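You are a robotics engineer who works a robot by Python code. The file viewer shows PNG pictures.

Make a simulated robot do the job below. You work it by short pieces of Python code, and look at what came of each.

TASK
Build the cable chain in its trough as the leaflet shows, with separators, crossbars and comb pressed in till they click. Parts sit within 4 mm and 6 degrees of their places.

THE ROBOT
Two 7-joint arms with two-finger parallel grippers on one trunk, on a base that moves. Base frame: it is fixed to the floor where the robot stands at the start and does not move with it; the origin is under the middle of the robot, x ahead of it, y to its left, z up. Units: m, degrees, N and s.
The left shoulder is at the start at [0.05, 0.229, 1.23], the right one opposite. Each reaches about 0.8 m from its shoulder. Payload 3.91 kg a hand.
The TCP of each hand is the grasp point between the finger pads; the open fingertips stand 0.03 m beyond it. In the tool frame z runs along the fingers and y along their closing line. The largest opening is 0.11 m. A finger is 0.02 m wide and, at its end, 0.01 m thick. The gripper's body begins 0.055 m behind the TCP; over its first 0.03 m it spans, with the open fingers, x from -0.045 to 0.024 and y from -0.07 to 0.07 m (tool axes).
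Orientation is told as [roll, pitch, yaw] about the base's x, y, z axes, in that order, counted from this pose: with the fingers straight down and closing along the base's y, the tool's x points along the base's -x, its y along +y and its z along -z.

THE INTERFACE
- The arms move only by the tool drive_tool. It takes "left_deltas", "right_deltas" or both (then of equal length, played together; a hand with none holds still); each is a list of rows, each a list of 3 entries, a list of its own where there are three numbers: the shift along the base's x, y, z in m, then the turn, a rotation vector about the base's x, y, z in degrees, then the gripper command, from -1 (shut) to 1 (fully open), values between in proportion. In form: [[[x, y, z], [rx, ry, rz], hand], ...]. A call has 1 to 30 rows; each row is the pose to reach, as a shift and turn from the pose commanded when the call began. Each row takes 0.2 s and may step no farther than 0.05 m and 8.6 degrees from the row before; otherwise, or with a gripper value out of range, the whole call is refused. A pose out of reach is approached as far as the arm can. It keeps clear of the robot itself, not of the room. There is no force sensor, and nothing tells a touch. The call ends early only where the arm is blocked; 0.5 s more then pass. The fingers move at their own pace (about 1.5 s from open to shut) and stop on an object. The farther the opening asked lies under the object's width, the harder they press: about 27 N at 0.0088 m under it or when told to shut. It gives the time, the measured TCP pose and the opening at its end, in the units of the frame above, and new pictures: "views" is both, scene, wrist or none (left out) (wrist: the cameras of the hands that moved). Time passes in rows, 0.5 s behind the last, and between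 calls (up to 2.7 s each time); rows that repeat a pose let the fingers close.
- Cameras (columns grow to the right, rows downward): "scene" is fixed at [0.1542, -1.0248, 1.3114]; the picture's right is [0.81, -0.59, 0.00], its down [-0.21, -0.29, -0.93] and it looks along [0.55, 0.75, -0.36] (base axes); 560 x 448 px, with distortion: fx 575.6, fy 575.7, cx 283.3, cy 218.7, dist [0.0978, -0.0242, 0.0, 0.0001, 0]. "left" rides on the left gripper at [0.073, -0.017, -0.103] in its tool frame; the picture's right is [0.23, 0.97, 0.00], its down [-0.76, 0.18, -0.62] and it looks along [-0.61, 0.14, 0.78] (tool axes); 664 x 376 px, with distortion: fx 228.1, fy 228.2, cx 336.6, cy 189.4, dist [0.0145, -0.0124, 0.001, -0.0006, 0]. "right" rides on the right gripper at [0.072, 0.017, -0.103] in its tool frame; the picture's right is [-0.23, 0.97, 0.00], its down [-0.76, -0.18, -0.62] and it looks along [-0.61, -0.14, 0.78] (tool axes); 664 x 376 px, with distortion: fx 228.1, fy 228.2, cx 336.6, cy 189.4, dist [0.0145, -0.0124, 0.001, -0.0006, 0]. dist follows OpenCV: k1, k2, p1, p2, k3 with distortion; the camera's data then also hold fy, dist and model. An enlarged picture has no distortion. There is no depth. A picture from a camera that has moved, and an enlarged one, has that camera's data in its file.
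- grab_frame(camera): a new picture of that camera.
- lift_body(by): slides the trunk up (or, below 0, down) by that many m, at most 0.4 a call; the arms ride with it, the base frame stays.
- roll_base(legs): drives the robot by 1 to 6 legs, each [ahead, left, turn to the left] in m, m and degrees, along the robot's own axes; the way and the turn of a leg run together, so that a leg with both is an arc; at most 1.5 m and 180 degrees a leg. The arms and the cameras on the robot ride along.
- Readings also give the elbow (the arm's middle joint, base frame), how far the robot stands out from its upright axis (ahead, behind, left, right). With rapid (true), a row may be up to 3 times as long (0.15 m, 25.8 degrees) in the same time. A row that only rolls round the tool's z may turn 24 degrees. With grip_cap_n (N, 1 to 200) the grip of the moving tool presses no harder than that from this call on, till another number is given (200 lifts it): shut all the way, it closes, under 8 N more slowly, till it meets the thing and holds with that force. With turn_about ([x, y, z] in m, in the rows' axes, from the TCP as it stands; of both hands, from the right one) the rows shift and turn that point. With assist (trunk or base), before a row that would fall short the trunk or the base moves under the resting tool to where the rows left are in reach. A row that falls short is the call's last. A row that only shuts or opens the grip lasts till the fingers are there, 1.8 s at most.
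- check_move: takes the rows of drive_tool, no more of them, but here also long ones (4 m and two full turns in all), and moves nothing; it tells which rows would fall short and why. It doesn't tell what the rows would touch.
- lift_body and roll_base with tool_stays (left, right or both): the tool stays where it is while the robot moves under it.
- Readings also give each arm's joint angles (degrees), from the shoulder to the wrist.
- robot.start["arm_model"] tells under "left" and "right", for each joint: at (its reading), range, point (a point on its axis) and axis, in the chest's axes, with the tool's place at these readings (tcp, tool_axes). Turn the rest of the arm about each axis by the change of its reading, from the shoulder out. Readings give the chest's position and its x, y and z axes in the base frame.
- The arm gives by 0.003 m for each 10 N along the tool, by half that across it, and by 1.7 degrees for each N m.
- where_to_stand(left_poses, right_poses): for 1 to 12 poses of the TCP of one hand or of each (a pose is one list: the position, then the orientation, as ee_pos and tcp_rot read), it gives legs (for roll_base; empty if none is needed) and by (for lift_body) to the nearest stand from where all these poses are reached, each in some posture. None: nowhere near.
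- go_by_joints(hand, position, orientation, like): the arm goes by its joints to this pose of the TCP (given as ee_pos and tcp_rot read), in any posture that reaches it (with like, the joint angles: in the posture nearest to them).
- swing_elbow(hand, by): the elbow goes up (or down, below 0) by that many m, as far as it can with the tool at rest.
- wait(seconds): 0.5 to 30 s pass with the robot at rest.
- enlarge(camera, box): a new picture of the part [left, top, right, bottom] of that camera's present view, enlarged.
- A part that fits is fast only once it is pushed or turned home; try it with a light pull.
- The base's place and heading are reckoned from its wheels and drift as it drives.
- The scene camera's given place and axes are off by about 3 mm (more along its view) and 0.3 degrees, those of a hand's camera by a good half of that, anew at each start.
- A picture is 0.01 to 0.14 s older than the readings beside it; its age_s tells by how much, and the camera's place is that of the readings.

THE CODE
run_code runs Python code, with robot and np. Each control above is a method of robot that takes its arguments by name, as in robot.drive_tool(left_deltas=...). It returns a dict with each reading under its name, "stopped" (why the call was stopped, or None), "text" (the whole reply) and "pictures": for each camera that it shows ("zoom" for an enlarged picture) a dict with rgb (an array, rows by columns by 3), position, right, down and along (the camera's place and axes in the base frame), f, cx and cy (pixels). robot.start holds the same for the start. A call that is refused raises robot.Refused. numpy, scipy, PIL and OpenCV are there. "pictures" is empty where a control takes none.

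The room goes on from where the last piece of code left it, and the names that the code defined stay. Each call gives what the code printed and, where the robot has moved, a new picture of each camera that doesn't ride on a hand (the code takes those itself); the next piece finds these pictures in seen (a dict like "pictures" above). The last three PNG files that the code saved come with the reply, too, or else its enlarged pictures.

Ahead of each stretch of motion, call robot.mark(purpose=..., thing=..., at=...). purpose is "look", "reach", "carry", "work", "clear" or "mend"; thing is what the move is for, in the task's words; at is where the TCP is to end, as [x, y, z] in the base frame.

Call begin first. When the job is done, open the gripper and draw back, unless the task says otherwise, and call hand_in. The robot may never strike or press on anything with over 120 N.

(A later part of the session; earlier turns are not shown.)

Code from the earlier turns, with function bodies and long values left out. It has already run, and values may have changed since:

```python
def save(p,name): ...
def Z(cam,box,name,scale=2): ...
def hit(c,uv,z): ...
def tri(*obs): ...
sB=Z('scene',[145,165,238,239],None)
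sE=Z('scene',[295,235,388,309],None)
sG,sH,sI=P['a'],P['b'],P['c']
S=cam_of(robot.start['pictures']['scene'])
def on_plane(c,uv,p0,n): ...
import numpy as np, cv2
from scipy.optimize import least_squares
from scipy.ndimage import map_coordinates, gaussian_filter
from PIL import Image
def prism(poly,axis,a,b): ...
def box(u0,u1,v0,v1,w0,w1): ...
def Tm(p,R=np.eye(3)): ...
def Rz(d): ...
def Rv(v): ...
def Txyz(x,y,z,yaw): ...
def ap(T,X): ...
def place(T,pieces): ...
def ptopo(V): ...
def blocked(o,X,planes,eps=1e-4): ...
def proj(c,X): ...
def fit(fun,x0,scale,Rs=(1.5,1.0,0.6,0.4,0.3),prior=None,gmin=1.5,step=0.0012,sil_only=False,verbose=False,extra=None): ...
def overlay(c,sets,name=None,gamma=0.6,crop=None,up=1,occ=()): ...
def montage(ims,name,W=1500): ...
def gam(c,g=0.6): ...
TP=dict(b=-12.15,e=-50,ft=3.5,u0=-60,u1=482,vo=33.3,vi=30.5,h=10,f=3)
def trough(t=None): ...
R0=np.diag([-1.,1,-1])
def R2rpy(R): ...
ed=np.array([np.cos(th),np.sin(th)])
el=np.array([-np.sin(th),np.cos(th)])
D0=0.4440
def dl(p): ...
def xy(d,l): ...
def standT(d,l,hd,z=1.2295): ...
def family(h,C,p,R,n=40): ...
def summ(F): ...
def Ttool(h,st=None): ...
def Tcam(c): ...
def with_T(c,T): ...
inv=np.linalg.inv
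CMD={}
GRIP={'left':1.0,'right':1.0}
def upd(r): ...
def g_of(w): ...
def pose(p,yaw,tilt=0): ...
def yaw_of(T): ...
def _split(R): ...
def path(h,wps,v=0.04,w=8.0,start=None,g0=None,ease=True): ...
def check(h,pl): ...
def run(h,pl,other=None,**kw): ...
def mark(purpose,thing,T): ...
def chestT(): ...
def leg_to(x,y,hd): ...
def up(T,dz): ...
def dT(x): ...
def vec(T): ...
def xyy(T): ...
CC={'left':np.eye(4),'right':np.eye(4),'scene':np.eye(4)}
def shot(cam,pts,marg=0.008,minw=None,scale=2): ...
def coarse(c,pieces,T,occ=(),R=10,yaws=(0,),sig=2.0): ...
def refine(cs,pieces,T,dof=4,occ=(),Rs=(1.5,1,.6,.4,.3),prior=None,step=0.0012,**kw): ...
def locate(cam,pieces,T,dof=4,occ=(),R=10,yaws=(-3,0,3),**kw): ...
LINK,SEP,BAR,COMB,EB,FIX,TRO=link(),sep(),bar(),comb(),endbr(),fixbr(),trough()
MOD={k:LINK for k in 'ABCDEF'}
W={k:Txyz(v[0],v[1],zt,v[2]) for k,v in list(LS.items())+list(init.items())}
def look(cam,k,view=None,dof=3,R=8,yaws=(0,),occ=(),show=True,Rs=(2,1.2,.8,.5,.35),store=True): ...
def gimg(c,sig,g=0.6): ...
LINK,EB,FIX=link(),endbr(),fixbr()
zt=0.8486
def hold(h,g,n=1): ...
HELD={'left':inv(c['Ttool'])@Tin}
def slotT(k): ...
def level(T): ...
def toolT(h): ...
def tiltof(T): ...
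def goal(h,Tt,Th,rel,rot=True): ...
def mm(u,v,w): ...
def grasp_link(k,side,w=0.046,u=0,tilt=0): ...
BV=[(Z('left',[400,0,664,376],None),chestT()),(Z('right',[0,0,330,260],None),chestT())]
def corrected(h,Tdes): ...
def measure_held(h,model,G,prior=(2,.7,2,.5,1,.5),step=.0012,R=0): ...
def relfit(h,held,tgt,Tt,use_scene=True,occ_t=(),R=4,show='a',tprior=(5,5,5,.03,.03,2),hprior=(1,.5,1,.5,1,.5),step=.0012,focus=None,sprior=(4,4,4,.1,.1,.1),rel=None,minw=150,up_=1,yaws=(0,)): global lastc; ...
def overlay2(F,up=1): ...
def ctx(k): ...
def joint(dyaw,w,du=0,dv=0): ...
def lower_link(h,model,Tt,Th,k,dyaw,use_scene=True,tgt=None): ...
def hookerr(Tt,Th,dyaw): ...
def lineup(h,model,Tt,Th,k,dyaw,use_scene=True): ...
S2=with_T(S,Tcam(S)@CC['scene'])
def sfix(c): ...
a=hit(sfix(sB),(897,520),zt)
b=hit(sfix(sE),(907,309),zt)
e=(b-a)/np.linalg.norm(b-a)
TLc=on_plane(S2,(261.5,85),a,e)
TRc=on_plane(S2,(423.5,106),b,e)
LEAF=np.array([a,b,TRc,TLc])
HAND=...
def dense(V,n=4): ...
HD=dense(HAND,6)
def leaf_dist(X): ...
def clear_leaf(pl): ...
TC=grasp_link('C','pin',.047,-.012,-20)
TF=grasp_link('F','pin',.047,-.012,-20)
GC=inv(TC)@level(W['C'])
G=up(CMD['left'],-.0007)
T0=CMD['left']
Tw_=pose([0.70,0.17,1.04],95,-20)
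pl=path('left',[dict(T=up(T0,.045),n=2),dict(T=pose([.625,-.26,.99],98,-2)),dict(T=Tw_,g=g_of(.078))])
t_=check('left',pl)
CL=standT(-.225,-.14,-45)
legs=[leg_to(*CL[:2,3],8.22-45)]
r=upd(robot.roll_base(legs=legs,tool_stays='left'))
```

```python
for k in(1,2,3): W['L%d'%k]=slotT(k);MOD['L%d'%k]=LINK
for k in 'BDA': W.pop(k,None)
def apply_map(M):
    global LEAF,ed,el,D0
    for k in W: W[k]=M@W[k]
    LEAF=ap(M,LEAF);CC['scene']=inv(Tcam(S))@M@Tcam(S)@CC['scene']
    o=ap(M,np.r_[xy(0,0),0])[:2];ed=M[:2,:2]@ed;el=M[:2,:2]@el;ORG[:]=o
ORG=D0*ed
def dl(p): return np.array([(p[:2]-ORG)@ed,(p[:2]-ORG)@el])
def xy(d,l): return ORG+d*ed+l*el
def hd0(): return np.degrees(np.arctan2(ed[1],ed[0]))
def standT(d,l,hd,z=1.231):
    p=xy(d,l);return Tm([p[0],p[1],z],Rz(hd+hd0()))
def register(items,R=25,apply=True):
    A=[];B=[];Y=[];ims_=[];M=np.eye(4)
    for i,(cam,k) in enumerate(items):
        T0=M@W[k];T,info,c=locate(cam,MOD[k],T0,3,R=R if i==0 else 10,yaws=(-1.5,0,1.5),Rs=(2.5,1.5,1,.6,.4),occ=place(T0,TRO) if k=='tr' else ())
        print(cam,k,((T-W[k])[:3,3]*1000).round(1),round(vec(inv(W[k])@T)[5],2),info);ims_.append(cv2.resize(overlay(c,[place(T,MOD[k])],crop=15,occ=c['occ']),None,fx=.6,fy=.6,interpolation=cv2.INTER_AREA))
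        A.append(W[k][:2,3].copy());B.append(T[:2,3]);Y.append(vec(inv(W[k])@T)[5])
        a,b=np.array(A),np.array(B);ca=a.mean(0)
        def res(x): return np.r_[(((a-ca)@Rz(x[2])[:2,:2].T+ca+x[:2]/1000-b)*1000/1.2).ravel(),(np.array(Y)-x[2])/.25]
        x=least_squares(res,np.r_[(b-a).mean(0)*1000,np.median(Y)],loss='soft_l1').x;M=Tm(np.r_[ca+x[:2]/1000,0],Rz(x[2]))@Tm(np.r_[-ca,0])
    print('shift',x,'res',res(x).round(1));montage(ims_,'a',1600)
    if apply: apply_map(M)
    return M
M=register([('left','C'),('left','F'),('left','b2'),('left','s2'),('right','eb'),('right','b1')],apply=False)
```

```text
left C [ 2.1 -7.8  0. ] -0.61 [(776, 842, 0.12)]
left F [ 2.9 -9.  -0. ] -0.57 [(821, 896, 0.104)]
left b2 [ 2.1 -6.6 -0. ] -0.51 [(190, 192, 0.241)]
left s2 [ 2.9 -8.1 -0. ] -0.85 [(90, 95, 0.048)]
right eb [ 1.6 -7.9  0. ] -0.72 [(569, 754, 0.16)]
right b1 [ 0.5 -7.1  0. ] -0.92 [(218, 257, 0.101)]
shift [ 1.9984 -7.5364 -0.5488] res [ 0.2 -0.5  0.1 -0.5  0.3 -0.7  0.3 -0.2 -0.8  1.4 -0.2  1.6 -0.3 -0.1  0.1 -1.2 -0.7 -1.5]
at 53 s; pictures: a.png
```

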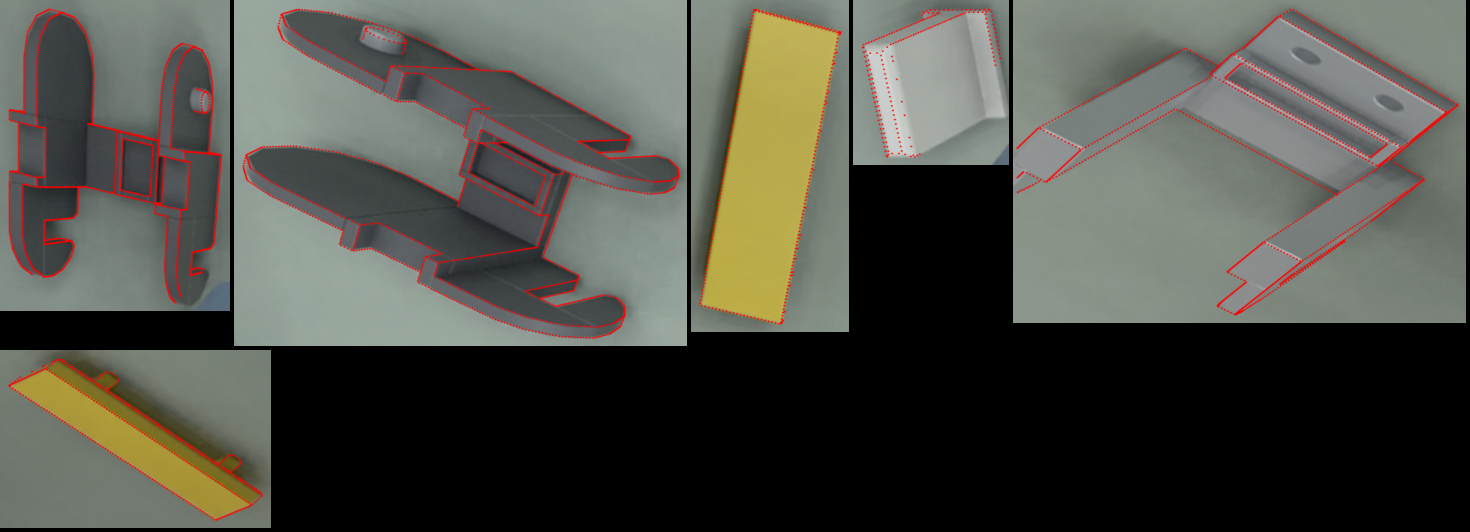

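```python
apply_map(M);ims=[];look('left','C',R=3,show=False)
TC=grasp_link('C','pin',.047,-.012,-20);GC=inv(TC)@level(W['C']);Tc=corrected('left',TC)
mark('reach','link',TC)
pl=path('left',[dict(T=up(pose(Tc[:3,3]+[-.03,.003,0],yaw_of(Tc),-20),.09)),dict(T=up(Tc,.04)),dict(T=Tc,g=g_of(.074),v=.02)]);t_=check('left',pl);print(len(pl),t_,clear_leaf(pl))
if t_.startswith('every'):
    run('left',pl);T,c=look('left','C',dof=4,R=4,store=False);e=vec(inv(GC)@inv(c['Ttool'])@T);print('offset in hand',e.round(2))
    if abs(e[1])<3:
        run('left',hold('left',-1.));montage([measure_held('left',LINK,inv(c['Ttool'])@T@mm(0,-e[1],0))],'b')
```

```text
C [  0.8526   0.1798   0.8486 -85.5333] moved [-0.3  0.6  0. ] [ 0.    0.   -0.07] [(742, 842, 0.102)]
9 every row is in reach 0.025019495892858467
left t=55.3 pos [0.8531 0.1939 0.894 ] err [-0.8  1.7 -1.8] [0.2  0.02 0.15] w 0.0745 q [75.1, 94.3, -108.3, 75.7, -56.3, 53.8, -83.5] elb [0.5939, 0.3062, 1.227] chest 1.2341
C [  0.8518   0.1812   0.8485 -85.4802] moved [-0.8  1.4 -0.1] [0.   0.   0.05] [(880, 912, 0.121)]
offset in hand [ 1.06 -1.03  0.29  0.03 -0.05 -0.16]
left t=56.5 pos [0.8531 0.1938 0.8942] err [-0.8  1.6 -1.6] [0.2  0.02 0.15] w 0.0574 q [75.2, 94.3, -108.3, 75.7, -56.3, 53.8, -83.5] elb [0.5939, 0.3062, 1.227] chest 1.2341
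held [-0.16 -0.21 -0.19  0.18  0.1  -0.02] [(815, 854, 0.126)]
at 57 s; pictures: scene, b.png
```

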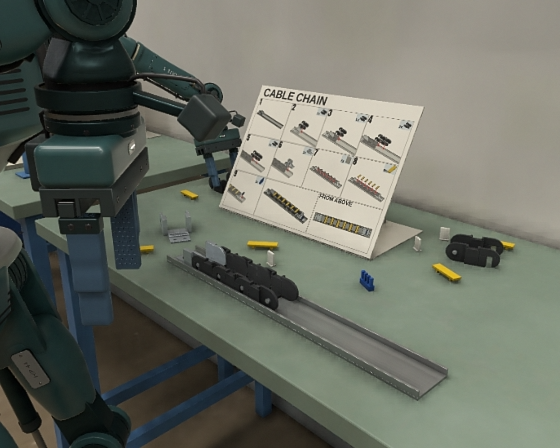

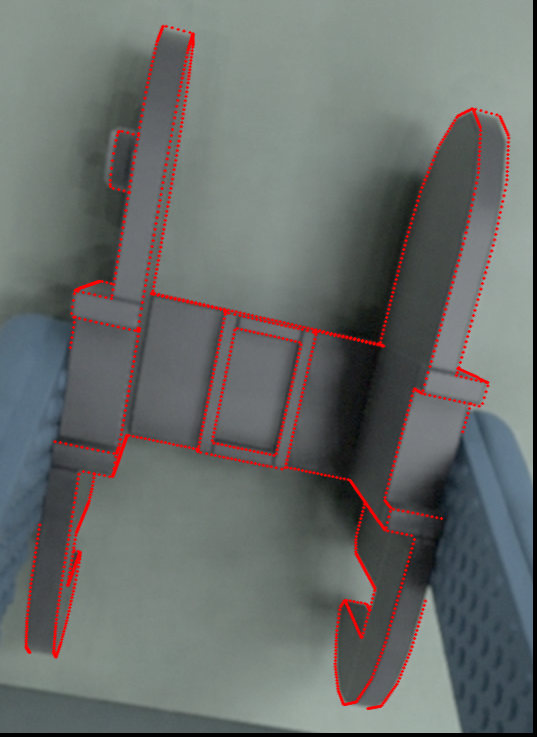

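```python
def upright(Tobj,G):
    T=Tobj@inv(G);y,ln=_split(T[:3,:3]);ln[0]=0 if abs(ln[0])<1 else ln[0];ln[2]=0;return Tm(T[:3,3],Rz(y)@Rv(ln)@R0)
LD=dense(box(-48,48,-29,29,0,36),5)
def clear_held(pl,G,V=LD): return min(leaf_dist(ap(T@G,V)) for T,g in pl)
Tg=upright(slotT(4),HELD['left']);T0=CMD['left'];mark('carry','link',Tg)
pl=path('left',[dict(T=up(pose(T0[:3,3]+[-.004,0,0],yaw_of(T0),-20),.05)),dict(T=pose([.745,.15,.985],95,-20)),dict(T=pose([.685,-.05,.985],96,-20)),dict(T=pose(Tg[:3,3]+[0,.05,.065],98,-20)),dict(T=up(Tg,.042))])
t_=check('left',pl);print(len(pl),t_,clear_leaf(pl),clear_held(pl,HELD['left']))
if t_.startswith('every'):
    run('left',pl)
    Tt,Th,Tl=relfit('left',LINK,LINK,slotT(3),occ_t=ctx(3),R=5);print(hookerr(Tt,Th,0))
```

```text
21 every row is in reach 0.024089417170203315 0.024924776208116454
left t=61.2 pos [ 0.6149 -0.3954  0.9393] err [-1.4 -2.7 -1. ] [ 0.25  0.03 -0.05] w 0.0574 q [76.5, 20.5, -93.6, 94.4, -114.0, 65.8, 32.6] elb [0.6963, -0.0459, 1.16] chest 1.232
fit [(795, 852, 0.13), (249, 275, 0.218), (606, 619, 0.104), (241, 249, 0.091)] 
 hand only [65.7  -4.09 42.84  0.05 -0.21 -0.43] 
 both      [65.28 -4.15 41.87  0.04 -0.04 -0.45]  slip [ 0.06 -0.02  0.15 -0.23 -0.09  0.01] 
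 target [  0.6105  -0.3428   0.8515 -81.7286]
[ 5.2767 -3.915  41.8449  0.0372 -0.0417 -0.449 ]
at 61 s; pictures: scene, a.png
```

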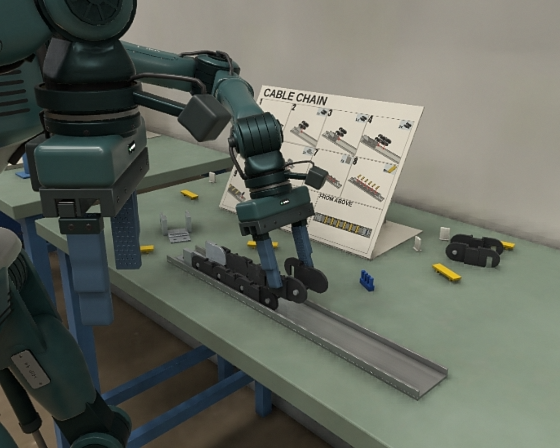

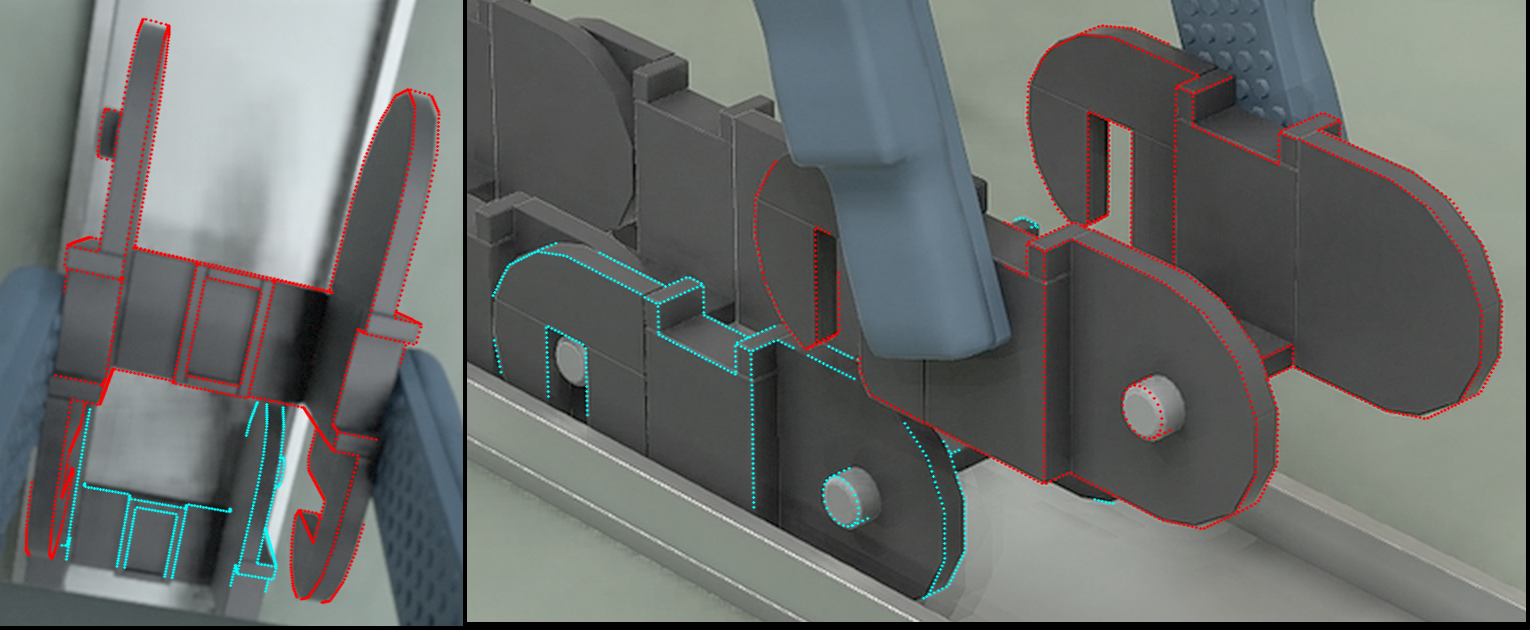

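```python
print(xyy(slotT(3)))
Tt,Th,e=lineup('left',LINK,Tt,Th,4,-.1)
if abs(e[1])<.7 and abs(e[0])<.9: lower_link('left',LINK,Tt,Th,4,-.1)
```

```text
[  0.6095  -0.3462   0.8514 -82.1288]
left t=61.8 pos [ 0.6181 -0.3882  0.9357] err [-1.4 -1.3  0.1] [ 0.16 -0.07 -0.07] w 0.0574 q [76.0, 21.8, -93.9, 95.5, -114.8, 65.4, 33.3] elb [0.6987, -0.0407, 1.1597] chest 1.232
fit [(798, 856, 0.148), (274, 301, 0.248), (583, 620, 0.088), (230, 237, 0.096)] 
 hand only [59.37  0.33 38.93  0.2   0.    0.41] 
 both      [58.56 -0.23 37.1   0.13 -0.05  0.16]  slip [ 0.13 -0.    0.12 -0.15 -0.15  0.03] 
 target [  0.6101  -0.3422   0.8514 -81.8405]
hook err [-1.44 -0.31 37.07  0.13 -0.05  0.26]
at 62 s; pictures: scene, c.png
```

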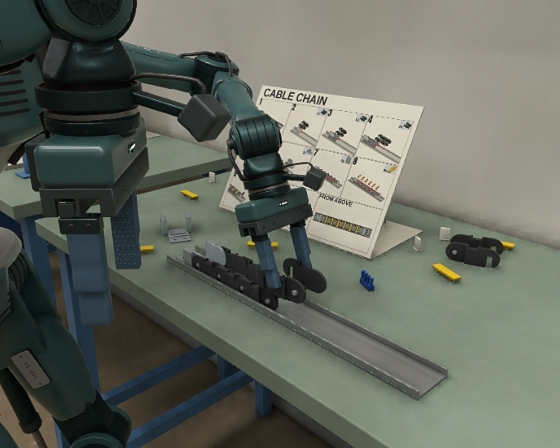

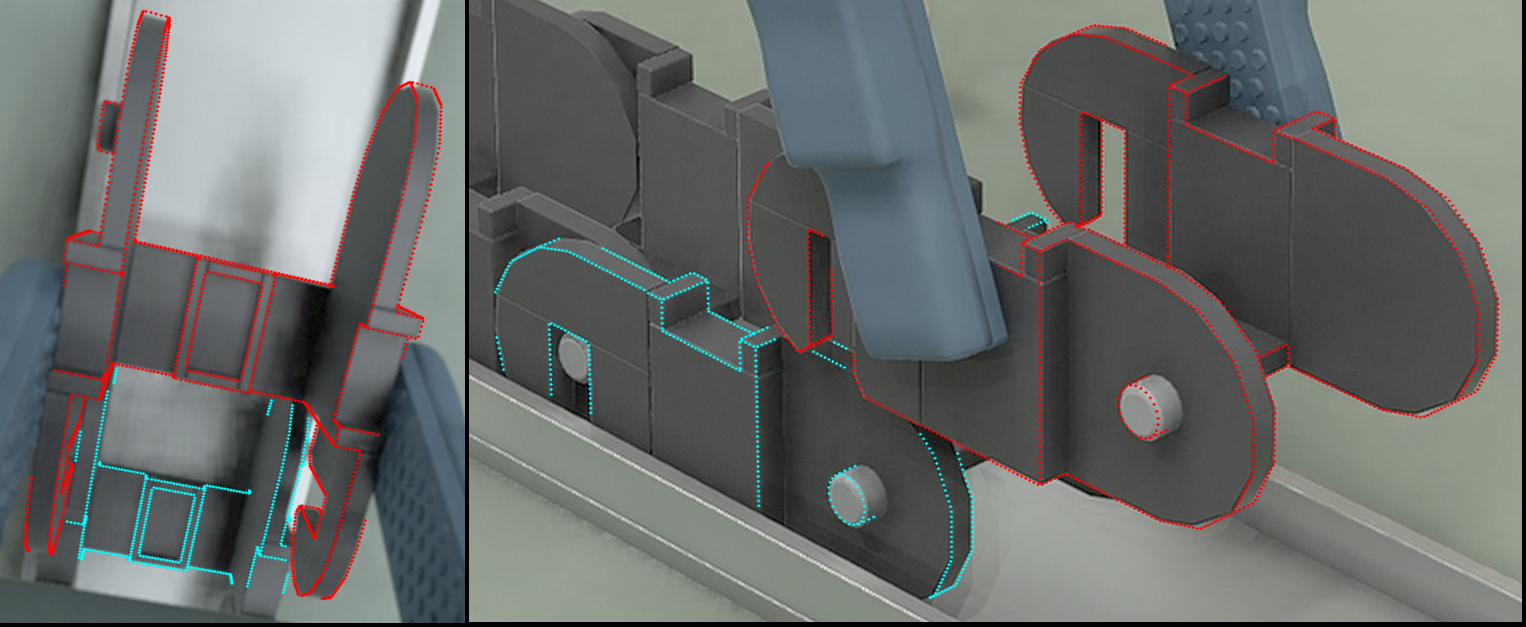

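```python
ok=lower_link('left',LINK,Tt,Th,4,-.1)
```

```text
left t=62.8 pos [ 0.6187 -0.3871  0.9238] err [-1.2  1.2 -0.7] [0.24 0.04 0.16] w 0.0574 q [74.9, 21.6, -94.4, 94.4, -115.7, 64.3, 32.9] elb [0.6992, -0.0395, 1.1511] chest 1.232
fit [(783, 830, 0.16), (212, 235, 0.172), (574, 594, 0.104), (86, 245, 0.122)] 
 hand only [60.09  1.18 29.26  0.23  0.02  0.22] 
 both      [59.86  0.95 28.68  0.15  0.03  0.08]  slip [ 0.12  0.04  0.1  -0.14 -0.14  0.04] 
 target [  0.6099  -0.3413   0.8473 -81.7284]
joint err [-0.14  1.   28.68  0.15  0.03  0.18]
NOT ENGAGED
at 63 s; pictures: scene, b.png
```

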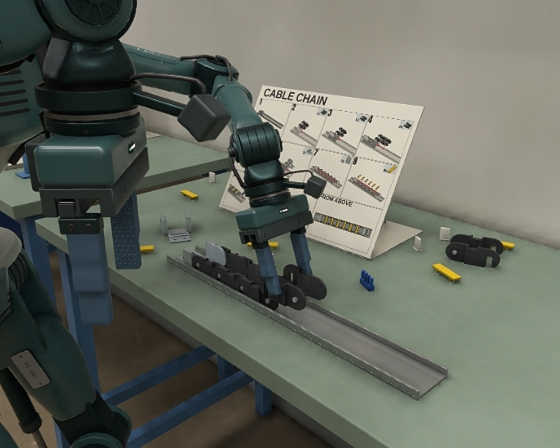

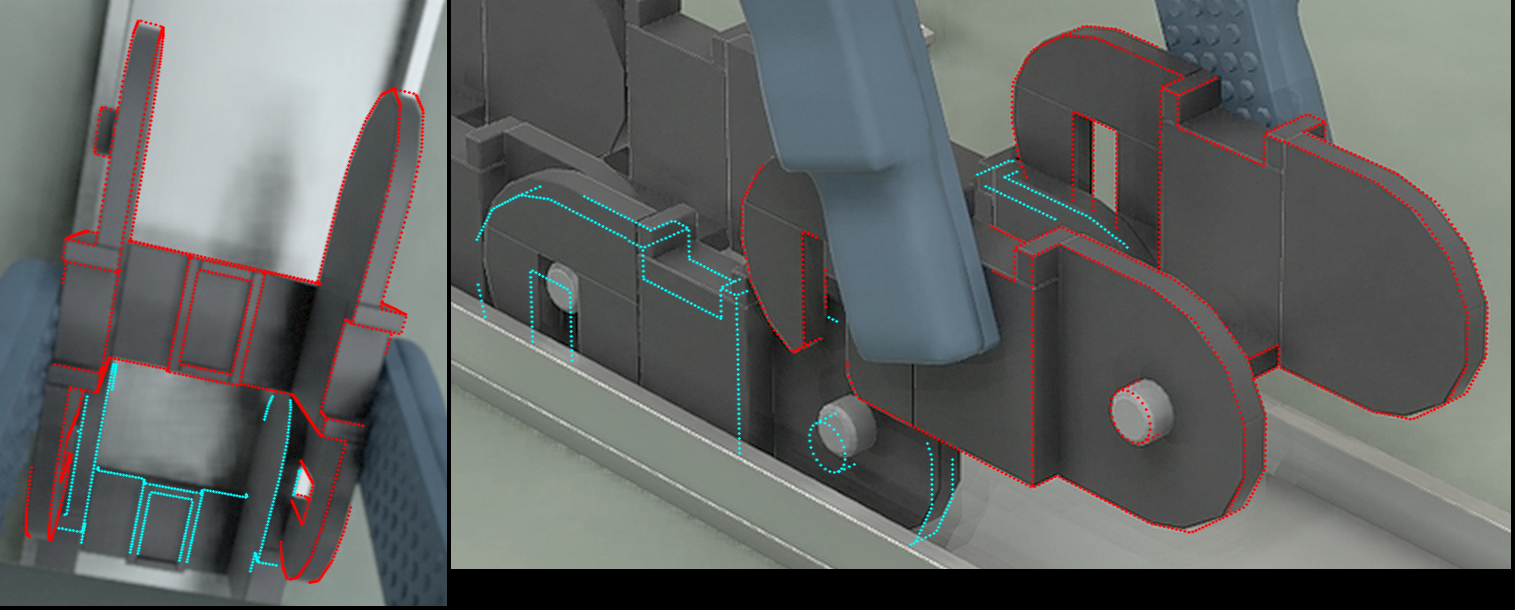

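```python
def relfit(h,held,tgt,Tt,use_scene=True,occ_t=(),R=4,show='a',tprior=(5,5,5,.03,.03,2),hprior=(1,.5,1,.5,1,.5),step=.0012,focus=None,sprior=(4,4,4,.1,.1,.1),rel=None,minw=150,up_=1,yaws=(0,),hstep=None,zfree=False):
    Tl=toolT(h);Th=Tl@HELD[h];hstep=hstep or step
    if rel is not None: Tt=level(Th@inv(rel))
    foc=place(Tt,focus if focus is not None else tgt)
    c=shot(h,place(Th,held)+foc,0.004,minw=minw);Tl=c['Ttool']
    Th,i0=refine(c,held,Th,6,prior=hprior,Rs=(1,.6,.4),step=hstep,occ=place(Tt,list(tgt)+list(occ_t)))
    if R: Tt=coarse(c,tgt,Tt,c['occ']+place(Th,held)+place(Tt,occ_t),R,yaws)
    tp=list(tprior)
    if not zfree: tp[2]=0
    Tt,i1=refine(c,tgt,Tt,6,occ=place(Th,held)+place(Tt,occ_t),prior=tp,Rs=(1.2,.8,.6,.4));x0=np.zeros(12);pr=list(hprior)+list(tprior);T1=Tt
    if use_scene:
        s=shot('scene',place(Th,held)+foc,0.008)
        big=len(held)>8
        T2=coarse(s,place(inv(Tt)@Th,held) if big else tgt,Tt,c['occ']+place(Tt,occ_t)+(place(Tt,tgt) if big else place(Th,held)),10);s=with_T(s,Tm(Tt[:3,3]-T2[:3,3])@Tcam(s));s['occ']=c['occ'];x0=np.zeros(18);pr+=list(sprior);gimg(s,1.2);gimg(s,1.2,2.2)
        if big:
            T3=coarse(s,tgt,Tt,c['occ']+place(Th,held)+place(Tt,occ_t),3.5,sig=1.2);m=np.vstack(tgt).mean(0)
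            X,e=tri((c,proj(c,ap(Tt,m))[0]),(s,proj(s,ap(T3,m))[0]))
            if e[0]<6e-4: Tt=Tm(X-ap(Tt,m))@Tt
    def fun(x):
        A=place(Th@dT(x[:6]),held);Tb=Tt@dT(x[6:12]);B=place(Tb,tgt);O=place(Tb,occ_t);out=[(c,A,c['occ']+B+O),(c,B,c['occ']+A+O)]
        if use_scene:
            s2=with_T(s,Tt@dT(x[12:])@inv(Tt)@Tcam(s));out+=[(s2,A,s['occ']+B+O),(s2,B,s['occ']+A+O)]
        return out
    x,info,sd=fit(fun,x0,1,Rs=(1.2,.8,.5,.35,.3) if use_scene else (.5,.35,.3),prior=pr,step=min(step,hstep))
    if show:
        F=fun(x);montage([overlay2(F[i:i+2],up_ if i==0 else 1) for i in range(0,len(F),2)],show,2000)
    Th2,Tt2=Th@dT(x[:6]),Tt@dT(x[6:12]);print('fit',info,'\n hand only',vec(inv(T1)@Th).round(2),'\n both     ',vec(inv(Tt2)@Th2).round(2),' slip',vec(inv(HELD[h])@inv(Tl)@Th2).round(2),'\n target',xyy(Tt2))
    global lastc,lasts;lastc=c;lasts=fun(x)[-1][0]
    return Tt2,Th2,Tl
def finish_link(h,model,k,dyaw,use_scene=True):
    Tt,Th,Tl=relfit(h,model,LINK,None,occ_t=ctx(k-1),rel=joint(dyaw,25.8),R=1.2,use_scene=use_scene,show='b')
    e=vec(inv(joint(dyaw,0))@inv(Tt)@Th);print('joint err',e.round(2))
    if e[2]>28 or e[2]<23.5 or abs(e[4])>1.5 or abs(e[3])>1.2 or abs(e[0])>1.2: print('NOT ENGAGED');return False
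    G=CMD[h].copy();G[:3,3]+=-Tt[:3,0]*e[0]/1000*.7+np.array([0,0,-(e[2]+.8)/1000])
    run(h,path(h,[dict(T=G,n=4)]))
    Tt,Th,Tl=relfit(h,model,LINK,None,occ_t=ctx(k-1),rel=joint(dyaw,0),R=0,use_scene=use_scene,tprior=(1,1,1,.03,.03,.5),show='a');W['L%d'%k]=level(Th);W['L%d'%k][2,3]=W['tr'][2,3];MOD['L%d'%k]=model;return True
def lower_link(h,model,Tt,Th,k,dyaw,use_scene=True):
    w0=vec(inv(Tt)@Th)[2];G=goal(h,Tt,Th,joint(dyaw,w0-.5),rot='yaw');G2=goal(h,Tt,Th,joint(dyaw,26),rot='yaw');mark('carry','link' if model is LINK else 'end bracket',up(G2,-.026))
    run(h,[(G,GRIP[h])]+path(h,[dict(T=G2,n=2)],start=G));return finish_link(h,model,k,dyaw,use_scene)
ok=finish_link('left',LINK,4,-.1)
```

```text
fit [(743, 793, 0.147), (208, 226, 0.187), (549, 582, 0.103), (244, 246, 0.089)] 
 hand only [58.75  0.06 25.7   0.23 -0.03 -0.44] 
 both      [58.66  0.07 25.51  0.15 -0.01 -0.26]  slip [ 0.12 -0.01  0.08 -0.18 -0.19  0.07] 
 target [  0.6105  -0.3424   0.8504 -81.3614]
joint err [-1.34  0.12 25.51  0.15 -0.01 -0.16]
NOT ENGAGED
at 63 s; pictures: b.png
```

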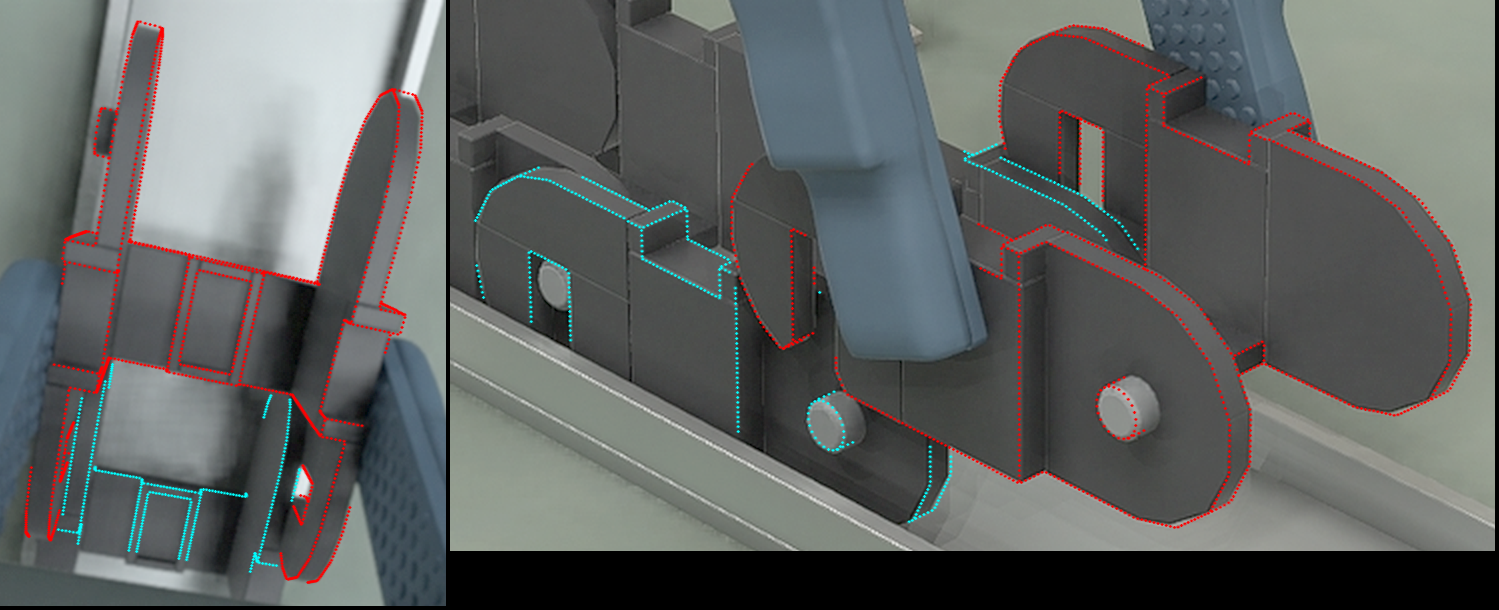

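```python
ud=W['tr'][:3,0]
G1=CMD['left'].copy();G1[:3,3]+=ud*.0012+[0,0,-.002];G=up(G1,-.0243)
run('left',[(G1,-1.)]+path('left',[dict(T=G,n=4)],start=G1))
Tt,Th,Tl=relfit('left',LINK,LINK,None,occ_t=ctx(3),rel=joint(-.1,0),R=1.2,tprior=(1,1,1,.03,.03,.5),show='a')
```

```text
left t=64.3 pos [ 0.6196 -0.3898  0.9081] err [-0.5 -0.3  9.9] [-0.31 -1.08  0.04] w 0.0578 q [73.2, 20.7, -95.4, 92.7, -118.3, 62.6, 32.9] elb [0.6974, -0.0435, 1.144] chest 1.2317
fit [(656, 696, 0.181), (119, 181, 0.303), (437, 450, 0.099), (150, 269, 0.136)] 
 hand only [57.48  0.56  0.89  1.6  -0.39 -0.26] 
 both      [59.32  1.58  5.31  1.78 -0.15 -0.26]  slip [-0.15  0.24  0.17  0.55  0.43  0.08] 
 target [  0.6105  -0.3443   0.8551 -81.62  ]
at 64 s; pictures: scene, a.png
```

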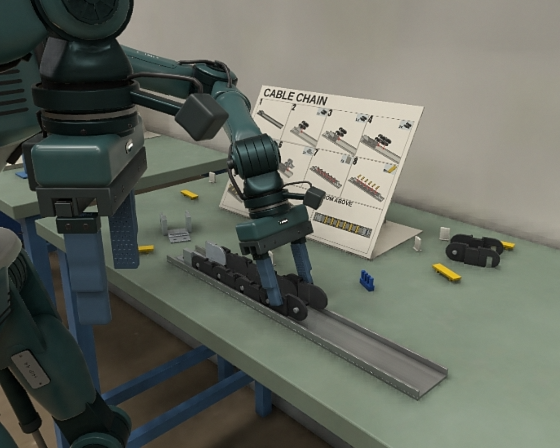

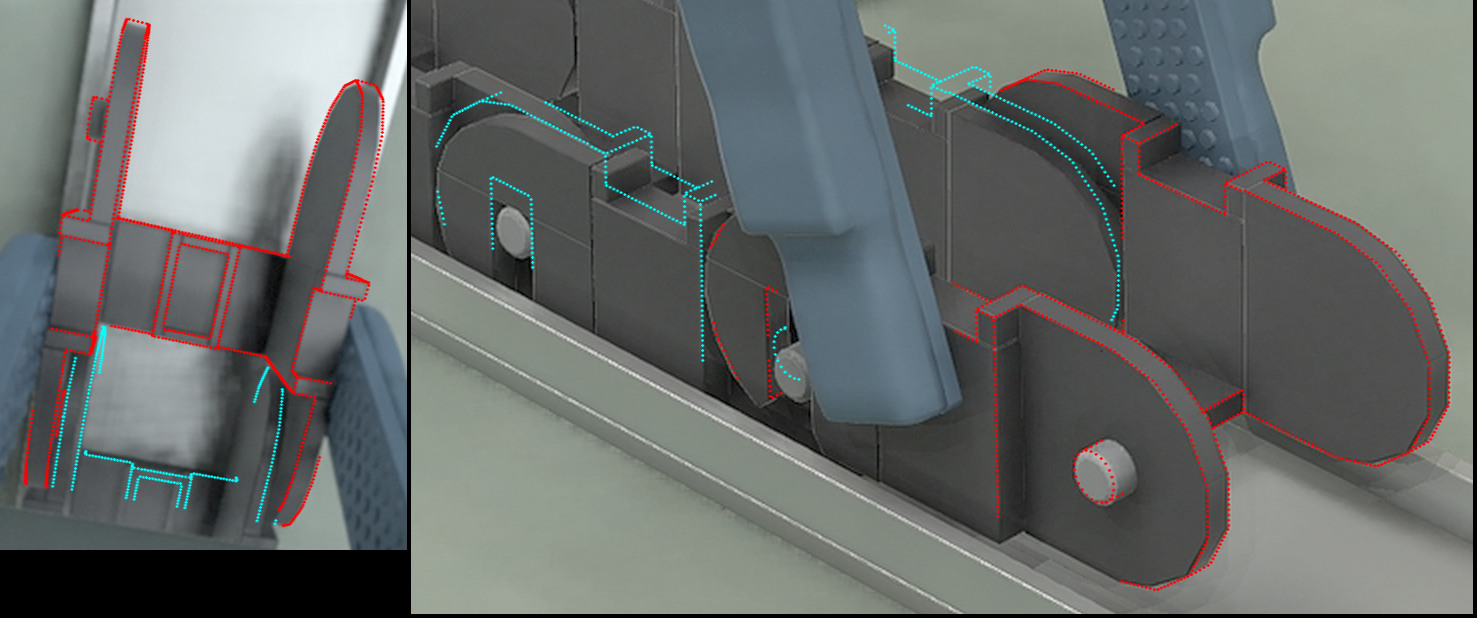

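```python
G=up(CMD['left'],.0115);mark('mend','link',G)
run('left',path('left',[dict(T=G,n=2)]))
Tt,Th,Tl=relfit('left',LINK,LINK,None,occ_t=ctx(3),rel=joint(-.1,11),R=1.5,tprior=(1,1,1,.03,.03,.5),show='a')
c=shot('left',place(Tt,[box(20,190,-34,34,0,10)]),0.005);Image.fromarray(gam(c,.8)).resize((1992,1131)).save('b.png');cw=c
```

```text
left t=65.2 pos [ 0.6187 -0.3902  0.9071] err [-1.4 -0.7 -2.6] [-0.05 -0.01 -0.14] w 0.0577 q [73.2, 21.0, -95.0, 92.7, -117.1, 62.6, 32.0] elb [0.6944, -0.0462, 1.1453] chest 1.2307
fit [(636, 684, 0.157), (139, 161, 0.178), (489, 520, 0.103), (86, 207, 0.137)] 
 hand only [58.96 -0.07 11.69  0.95  0.32 -0.83] 
 both      [58.98 -0.17 11.49  0.85  0.36 -0.93]  slip [-0.22  0.4   0.59  0.57  0.52  0.16] 
 target [  0.611   -0.3444   0.8502 -80.988 ]
at 65 s; pictures: scene, a.png, b.png
```

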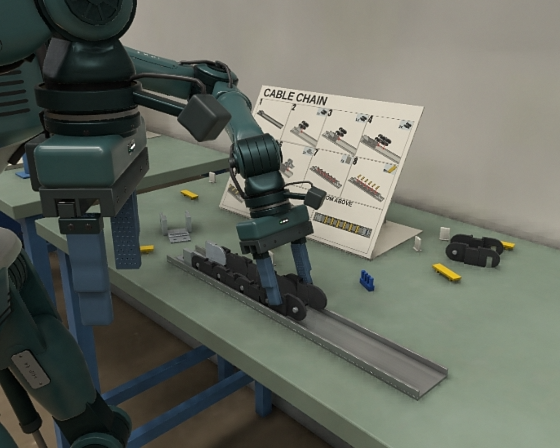

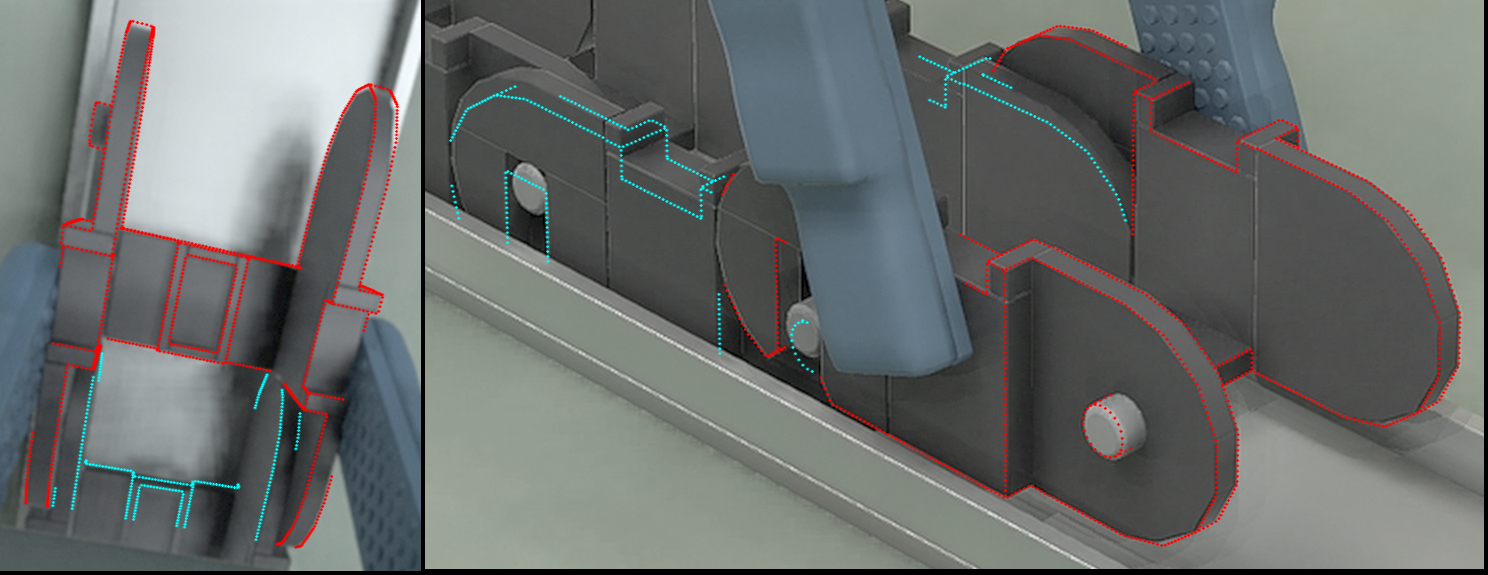

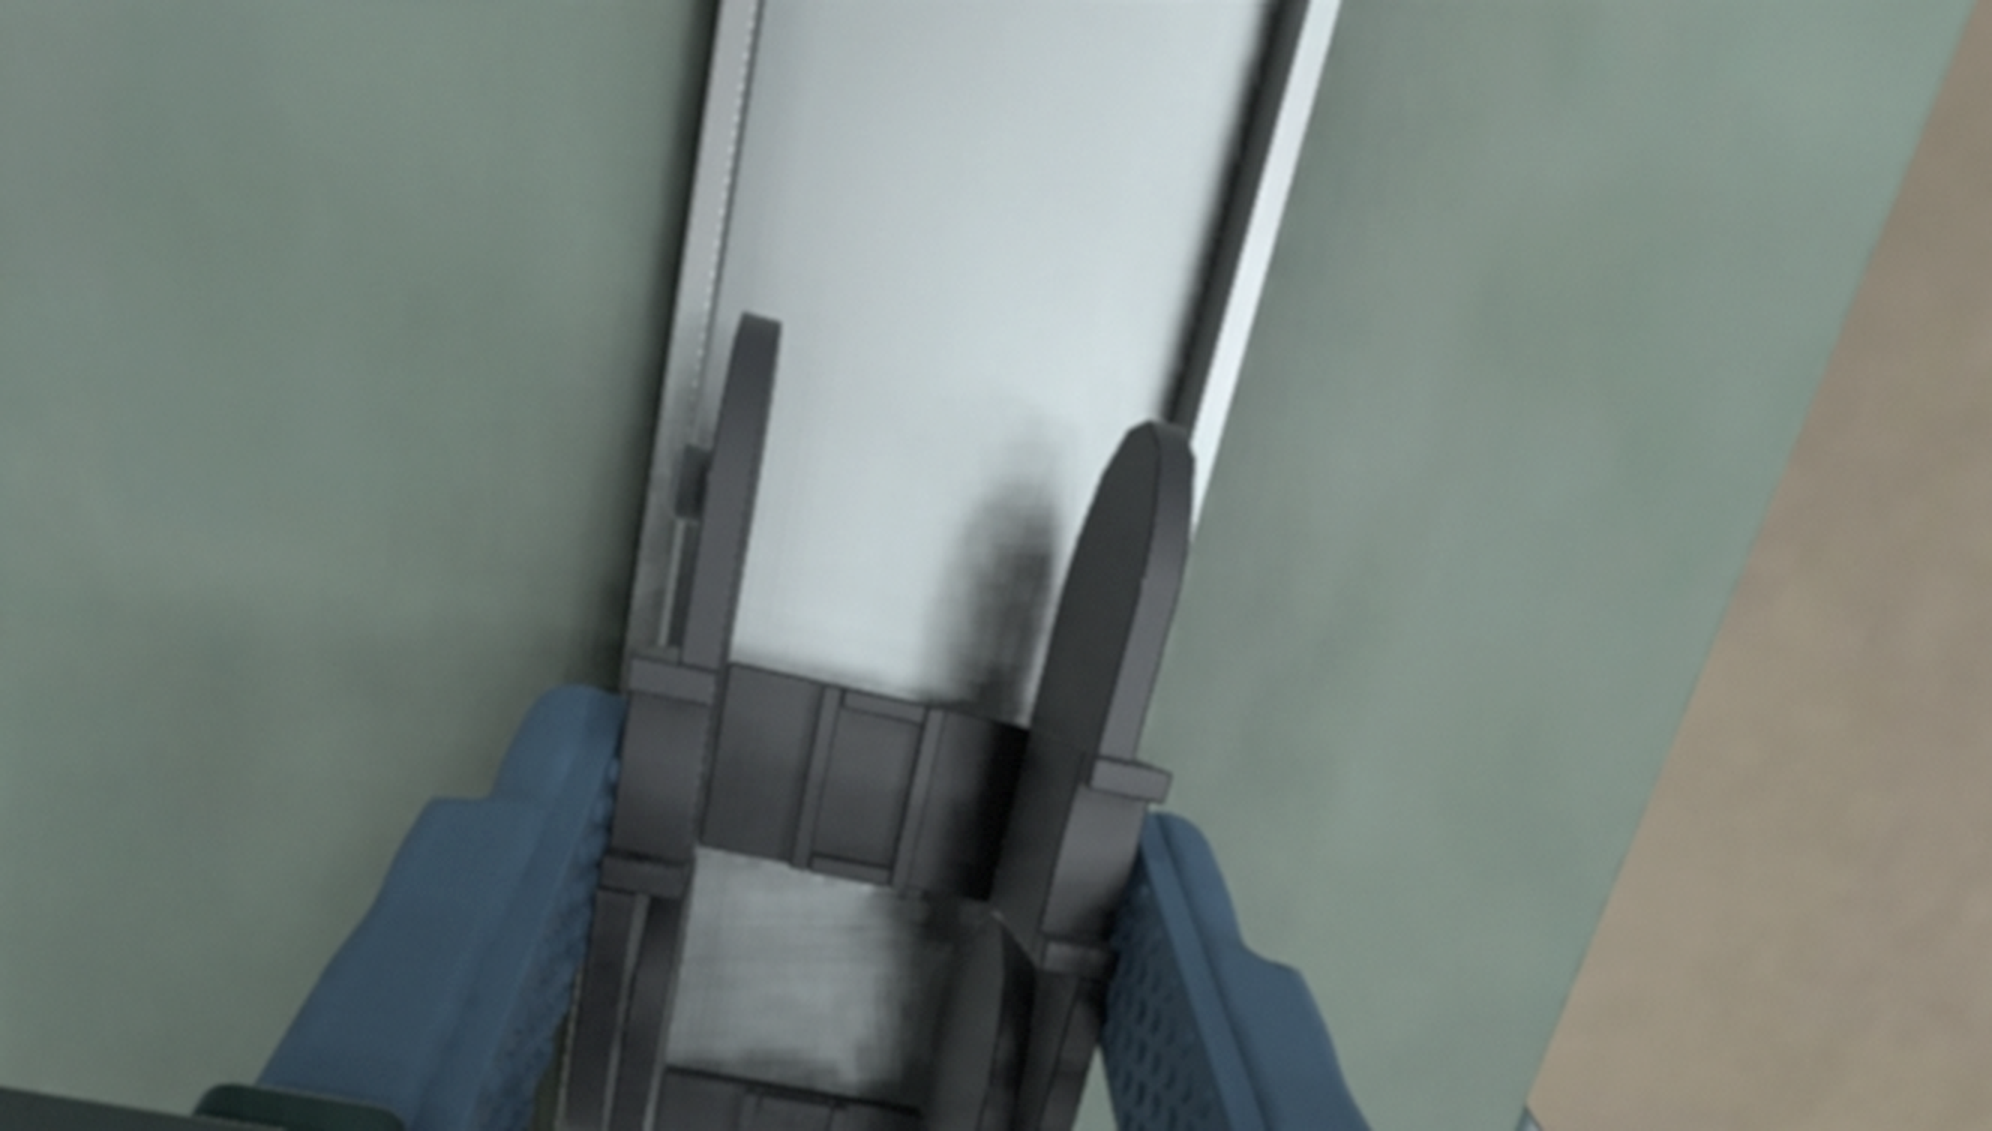

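```python
Hl=level(Th)
for dz in(0,-.001):
  print('dz',dz)
  for nm,pts in [('Lout',[(719,2),(670,350),(625,660)]),('Lin',[(761,2),(700,390),(665,630)]),('Rin',[(1309,2),(1192,430)]),('Rout',[(1343,2),(1197,520)])]:
    print(nm,[ (ap(inv(Hl),hit(cw,((u+.5)/1.5-.5,(v+.5)/1.5-.5),Hl[2,3]+dz))[:2]*1000).round(2) for u,v in pts])
print(xyy(Th),tiltof(Th))
```

```text
dz 0
Lout [array([80.2 , 33.26]), array([45.24, 33.07]), array([ 9.06, 33.04])]
Lin [array([81.33, 28.78]), array([41.82, 28.91]), array([13.76, 28.66])]
Rin [array([ 96.4 , -31.47]), array([ 51.15, -31.26])]
Rout [array([ 97.37, -35.33]), array([ 41.32, -34.97])]
dz -0.001
Lout [array([80.57, 33.38]), array([45.39, 33.19]), array([ 9.  , 33.16])]
Lin [array([81.7 , 28.87]), array([41.95, 29.  ]), array([13.72, 28.75])]
Rin [array([ 96.86, -31.75]), array([ 51.34, -31.53])]
Rout [array([ 97.83, -35.62]), array([ 41.45, -35.26])]
[  0.6201  -0.4027   0.8617 -81.9146] [0.85 0.37]
at 65 s; pictures: none, as the robot has not moved
```

```python
TP.update(vi=30.05,vo=34.0,h=10);TRO=trough()
def wallfit(h,Th,model,wguess,u0=-60,u1=110,occ=(),show='b',v0=0,yaw0=0,R=(1.5,1,.7,.5)):
    """trough centre line in the level frame of the held part; wguess = its height over the trough floor (mm)"""
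    T0=level(Th)@mm(0,v0,-wguess)@Txyz(0,0,0,yaw0);M=[box(u0,u1,30.05,34,8,10),box(u0,u1,-34,-30.05,8,10)]
    M=[prism([(u0,s*30.05),(u1,s*30.05),(u1,s*34),(u0,s*34)],2,9.9,10) for s in(1,-1)]
    c=shot(h,place(T0,M),0.004);oc=c['occ']+place(Th,model)+list(occ);best=None
    for dv in(-2,-1,0,1,2):
        T,info=refine(c,M,T0@mm(0,dv,0),prior=[0,5,.7,0,0,.5],occ=oc,Rs=(.9,.6,.5),gmin=3);n,N,m=info[0];sc=n/(m+.1) if m is not None else 0
        if best is None or sc>best[0]: best=(sc,T,info)
    _,T,info=best;e=vec(inv(T)@level(Th));print('held in trough: v %.2f w %.2f yaw %.2f'%(e[1],e[2],e[5]),info)
    if show: montage([overlay2([(c,place(T,M),oc)])],show)
    return T,e
Tw,e=wallfit('left',Th,LINK,10,occ=place(Tt,LINK))
G=CMD['left'].copy();G[:3,3]+=-Tw[:3,1]*.0013+Tw[:3,0]*.0004+[0,0,.001]
run('left',path('left',[dict(T=G,n=2)]))
measure_held('left',LINK,HELD['left']);Th=toolT('left')@HELD['left'];Tw,e=wallfit('left',Th,LINK,11,occ=place(level(Th@inv(joint(0,11))),LINK))
```

```text
held in trough: v 1.61 w 10.55 yaw 0.06 [(208, 270, 0.029)]
left t=65.8 pos [ 0.6185 -0.3898  0.9096] err [-0.4  0.3 -1.1] [-0.05 -0.01 -0.14] w 0.0577 q [73.3, 20.8, -94.9, 92.8, -117.0, 62.8, 32.2] elb [0.696, -0.0417, 1.1467] chest 1.2309
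held [-0.31  0.37  0.13  0.89  0.38  0.18] [(727, 845, 0.16)]
held in trough: v 1.10 w 11.77 yaw 0.12 [(200, 270, 0.022)]
at 66 s; pictures: scene, b.png
```

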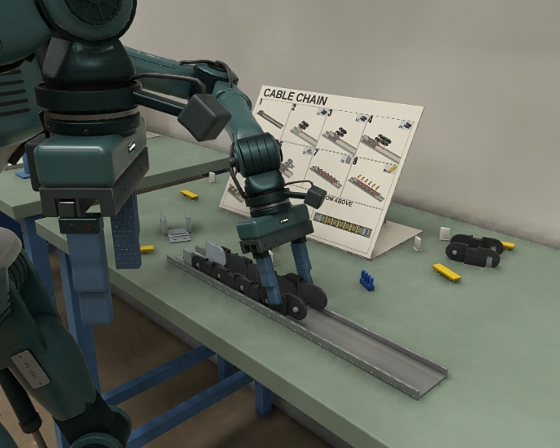

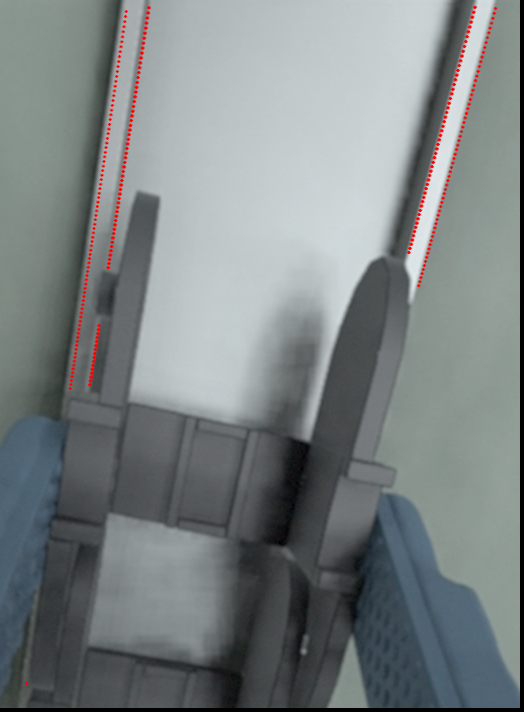

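```python
def wallfit(h,Th,model,wguess,u0=-60,u1=110,occ=(),show='b',v0=0,yaw0=0,R=3):
    T0=level(Th)@mm(0,v0,10-wguess)@Txyz(0,0,0,yaw0);c=shot(h,place(T0,[box(u0,u1,-35,35,0,1)]),0.004);oc=[ptopo(V)[:2] for V in c['occ']+place(Th,model)+list(occ)]
    im=gimg(c,1.0,2.2).mean(2);us=np.arange(u0,u1,2.);E=[]
    for s in(1,-1):
        vs=np.arange(34-R,34+R,.05);X=ap(T0,np.stack(np.broadcast_arrays(us[:,None],s*vs[None,:],0),-1).reshape(-1,3)/1000);uv=proj(c,X)
        pr=map_coordinates(im,uv.T[::-1],order=1).reshape(len(us),-1);g=pr[:,:-6]-pr[:,6:];k=g.argmax(1);v=s*vs[k+3];Xe=ap(T0,np.c_[us,v,0*v]/1000);uv=proj(c,Xe)
        ok=~blocked(c['position'],Xe,oc,-.0012)&(uv[:,1]>5)&(uv[:,1]<c['img'].shape[0]-5)&(g.max(1)>2);E+=[(u,s,v_) for u,v_ in zip(us[ok],v[ok])]
    E=np.array(E);sol=least_squares(lambda x:np.r_[(x[0]+x[1]*E[:,0]/57.3+E[:,1]*x[2]-E[:,2])/.15,(x[2]-34)/.3],[0,0,34],loss='cauchy');x=sol.x
    T=T0@mm(0,x[0],-10)@Txyz(0,0,0,x[1]);e=vec(inv(T)@level(Th));print('held in trough: v %.2f yaw %.2f halfwidth %.2f'%(e[1],e[5],x[2]),'n',(E[:,1]>0).sum(),(E[:,1]<0).sum(),'med',np.median(np.abs(sol.fun))*.15)
    if show:
        o=np.ascontiguousarray(gam(c,.8))
        for p in proj(c,ap(T0,np.c_[E[:,0],x[0]+x[1]*E[:,0]/57.3+E[:,1]*x[2],0*E[:,0]]/1000)): cv2.circle(o,(int(p[0]*16),int(p[1]*16)),20,(255,0,0),-1,cv2.LINE_AA,4)
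        Image.fromarray(o[:,300:1050]).save(show+'.png')
    return T,e
Tw,e=wallfit('left',Th,LINK,11,occ=place(level(Th@inv(joint(0,11))),LINK))
```

```text
held in trough: v 0.13 yaw 0.32 halfwidth 33.82 n 35 23 med 0.049941770609486014
at 66 s; pictures: b.png
```

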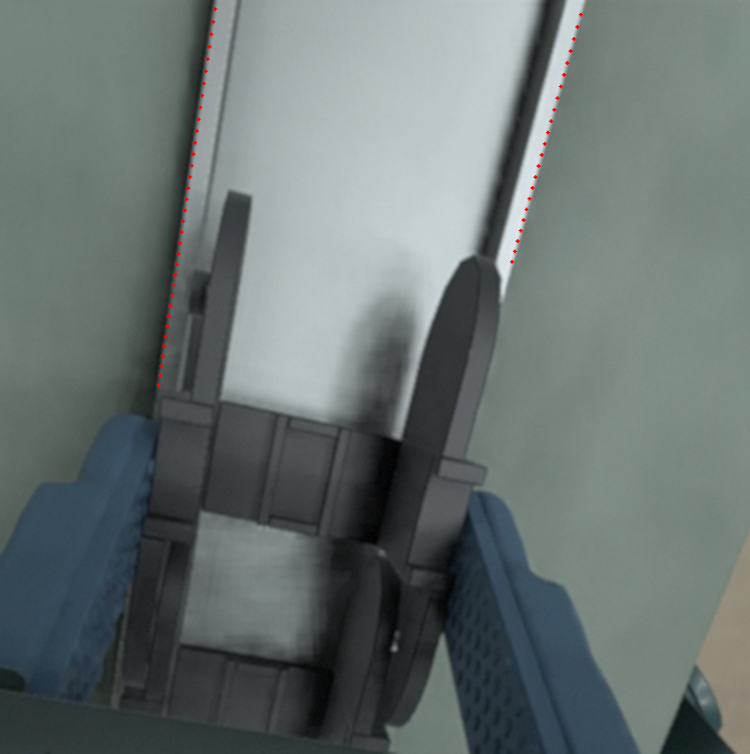

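```python
G=CMD['left'].copy();G[:3,3]+=-Tw[:3,1]*.0003+[0,0,-.0128];mark('carry','link',G)
run('left',path('left',[dict(T=G,n=3)]))
Tt,Th,Tl=relfit('left',LINK,LINK,None,occ_t=ctx(3),rel=joint(-.5,0.3),R=1.2,tprior=(1,1,1,.03,.03,.5),show='a');print(xyy(Th),tiltof(Th))
Tw,e=wallfit('left',Th,LINK,0.3,occ=place(Tt,LINK),show=None)
```

```text
left t=66.9 pos [ 0.6192 -0.3901  0.8985] err [0.6 0.  0.6] [-0.25 -0.04 -0.14] w 0.0577 q [72.2, 20.8, -95.4, 92.1, -118.0, 61.6, 32.0] elb [0.6941, -0.0445, 1.1388] chest 1.2309
fit [(618, 651, 0.168), (149, 159, 0.215), (408, 433, 0.093), (242, 245, 0.077)] 
 hand only [60.57  0.    0.66  0.91  0.48 -0.32] 
 both      [60.63 -0.02  0.72  0.69  0.21 -0.21]  slip [ 0.13 -0.01  0.35 -0.45  0.18 -0.03] 
 target [  0.6105  -0.3423   0.8503 -81.7671]
[  0.6192  -0.4023   0.851  -81.9772] [0.68 0.22]
held in trough: v 0.21 yaw 0.16 halfwidth 33.70 n 33 28 med 0.021111990390753732
at 67 s; pictures: scene, a.png
```

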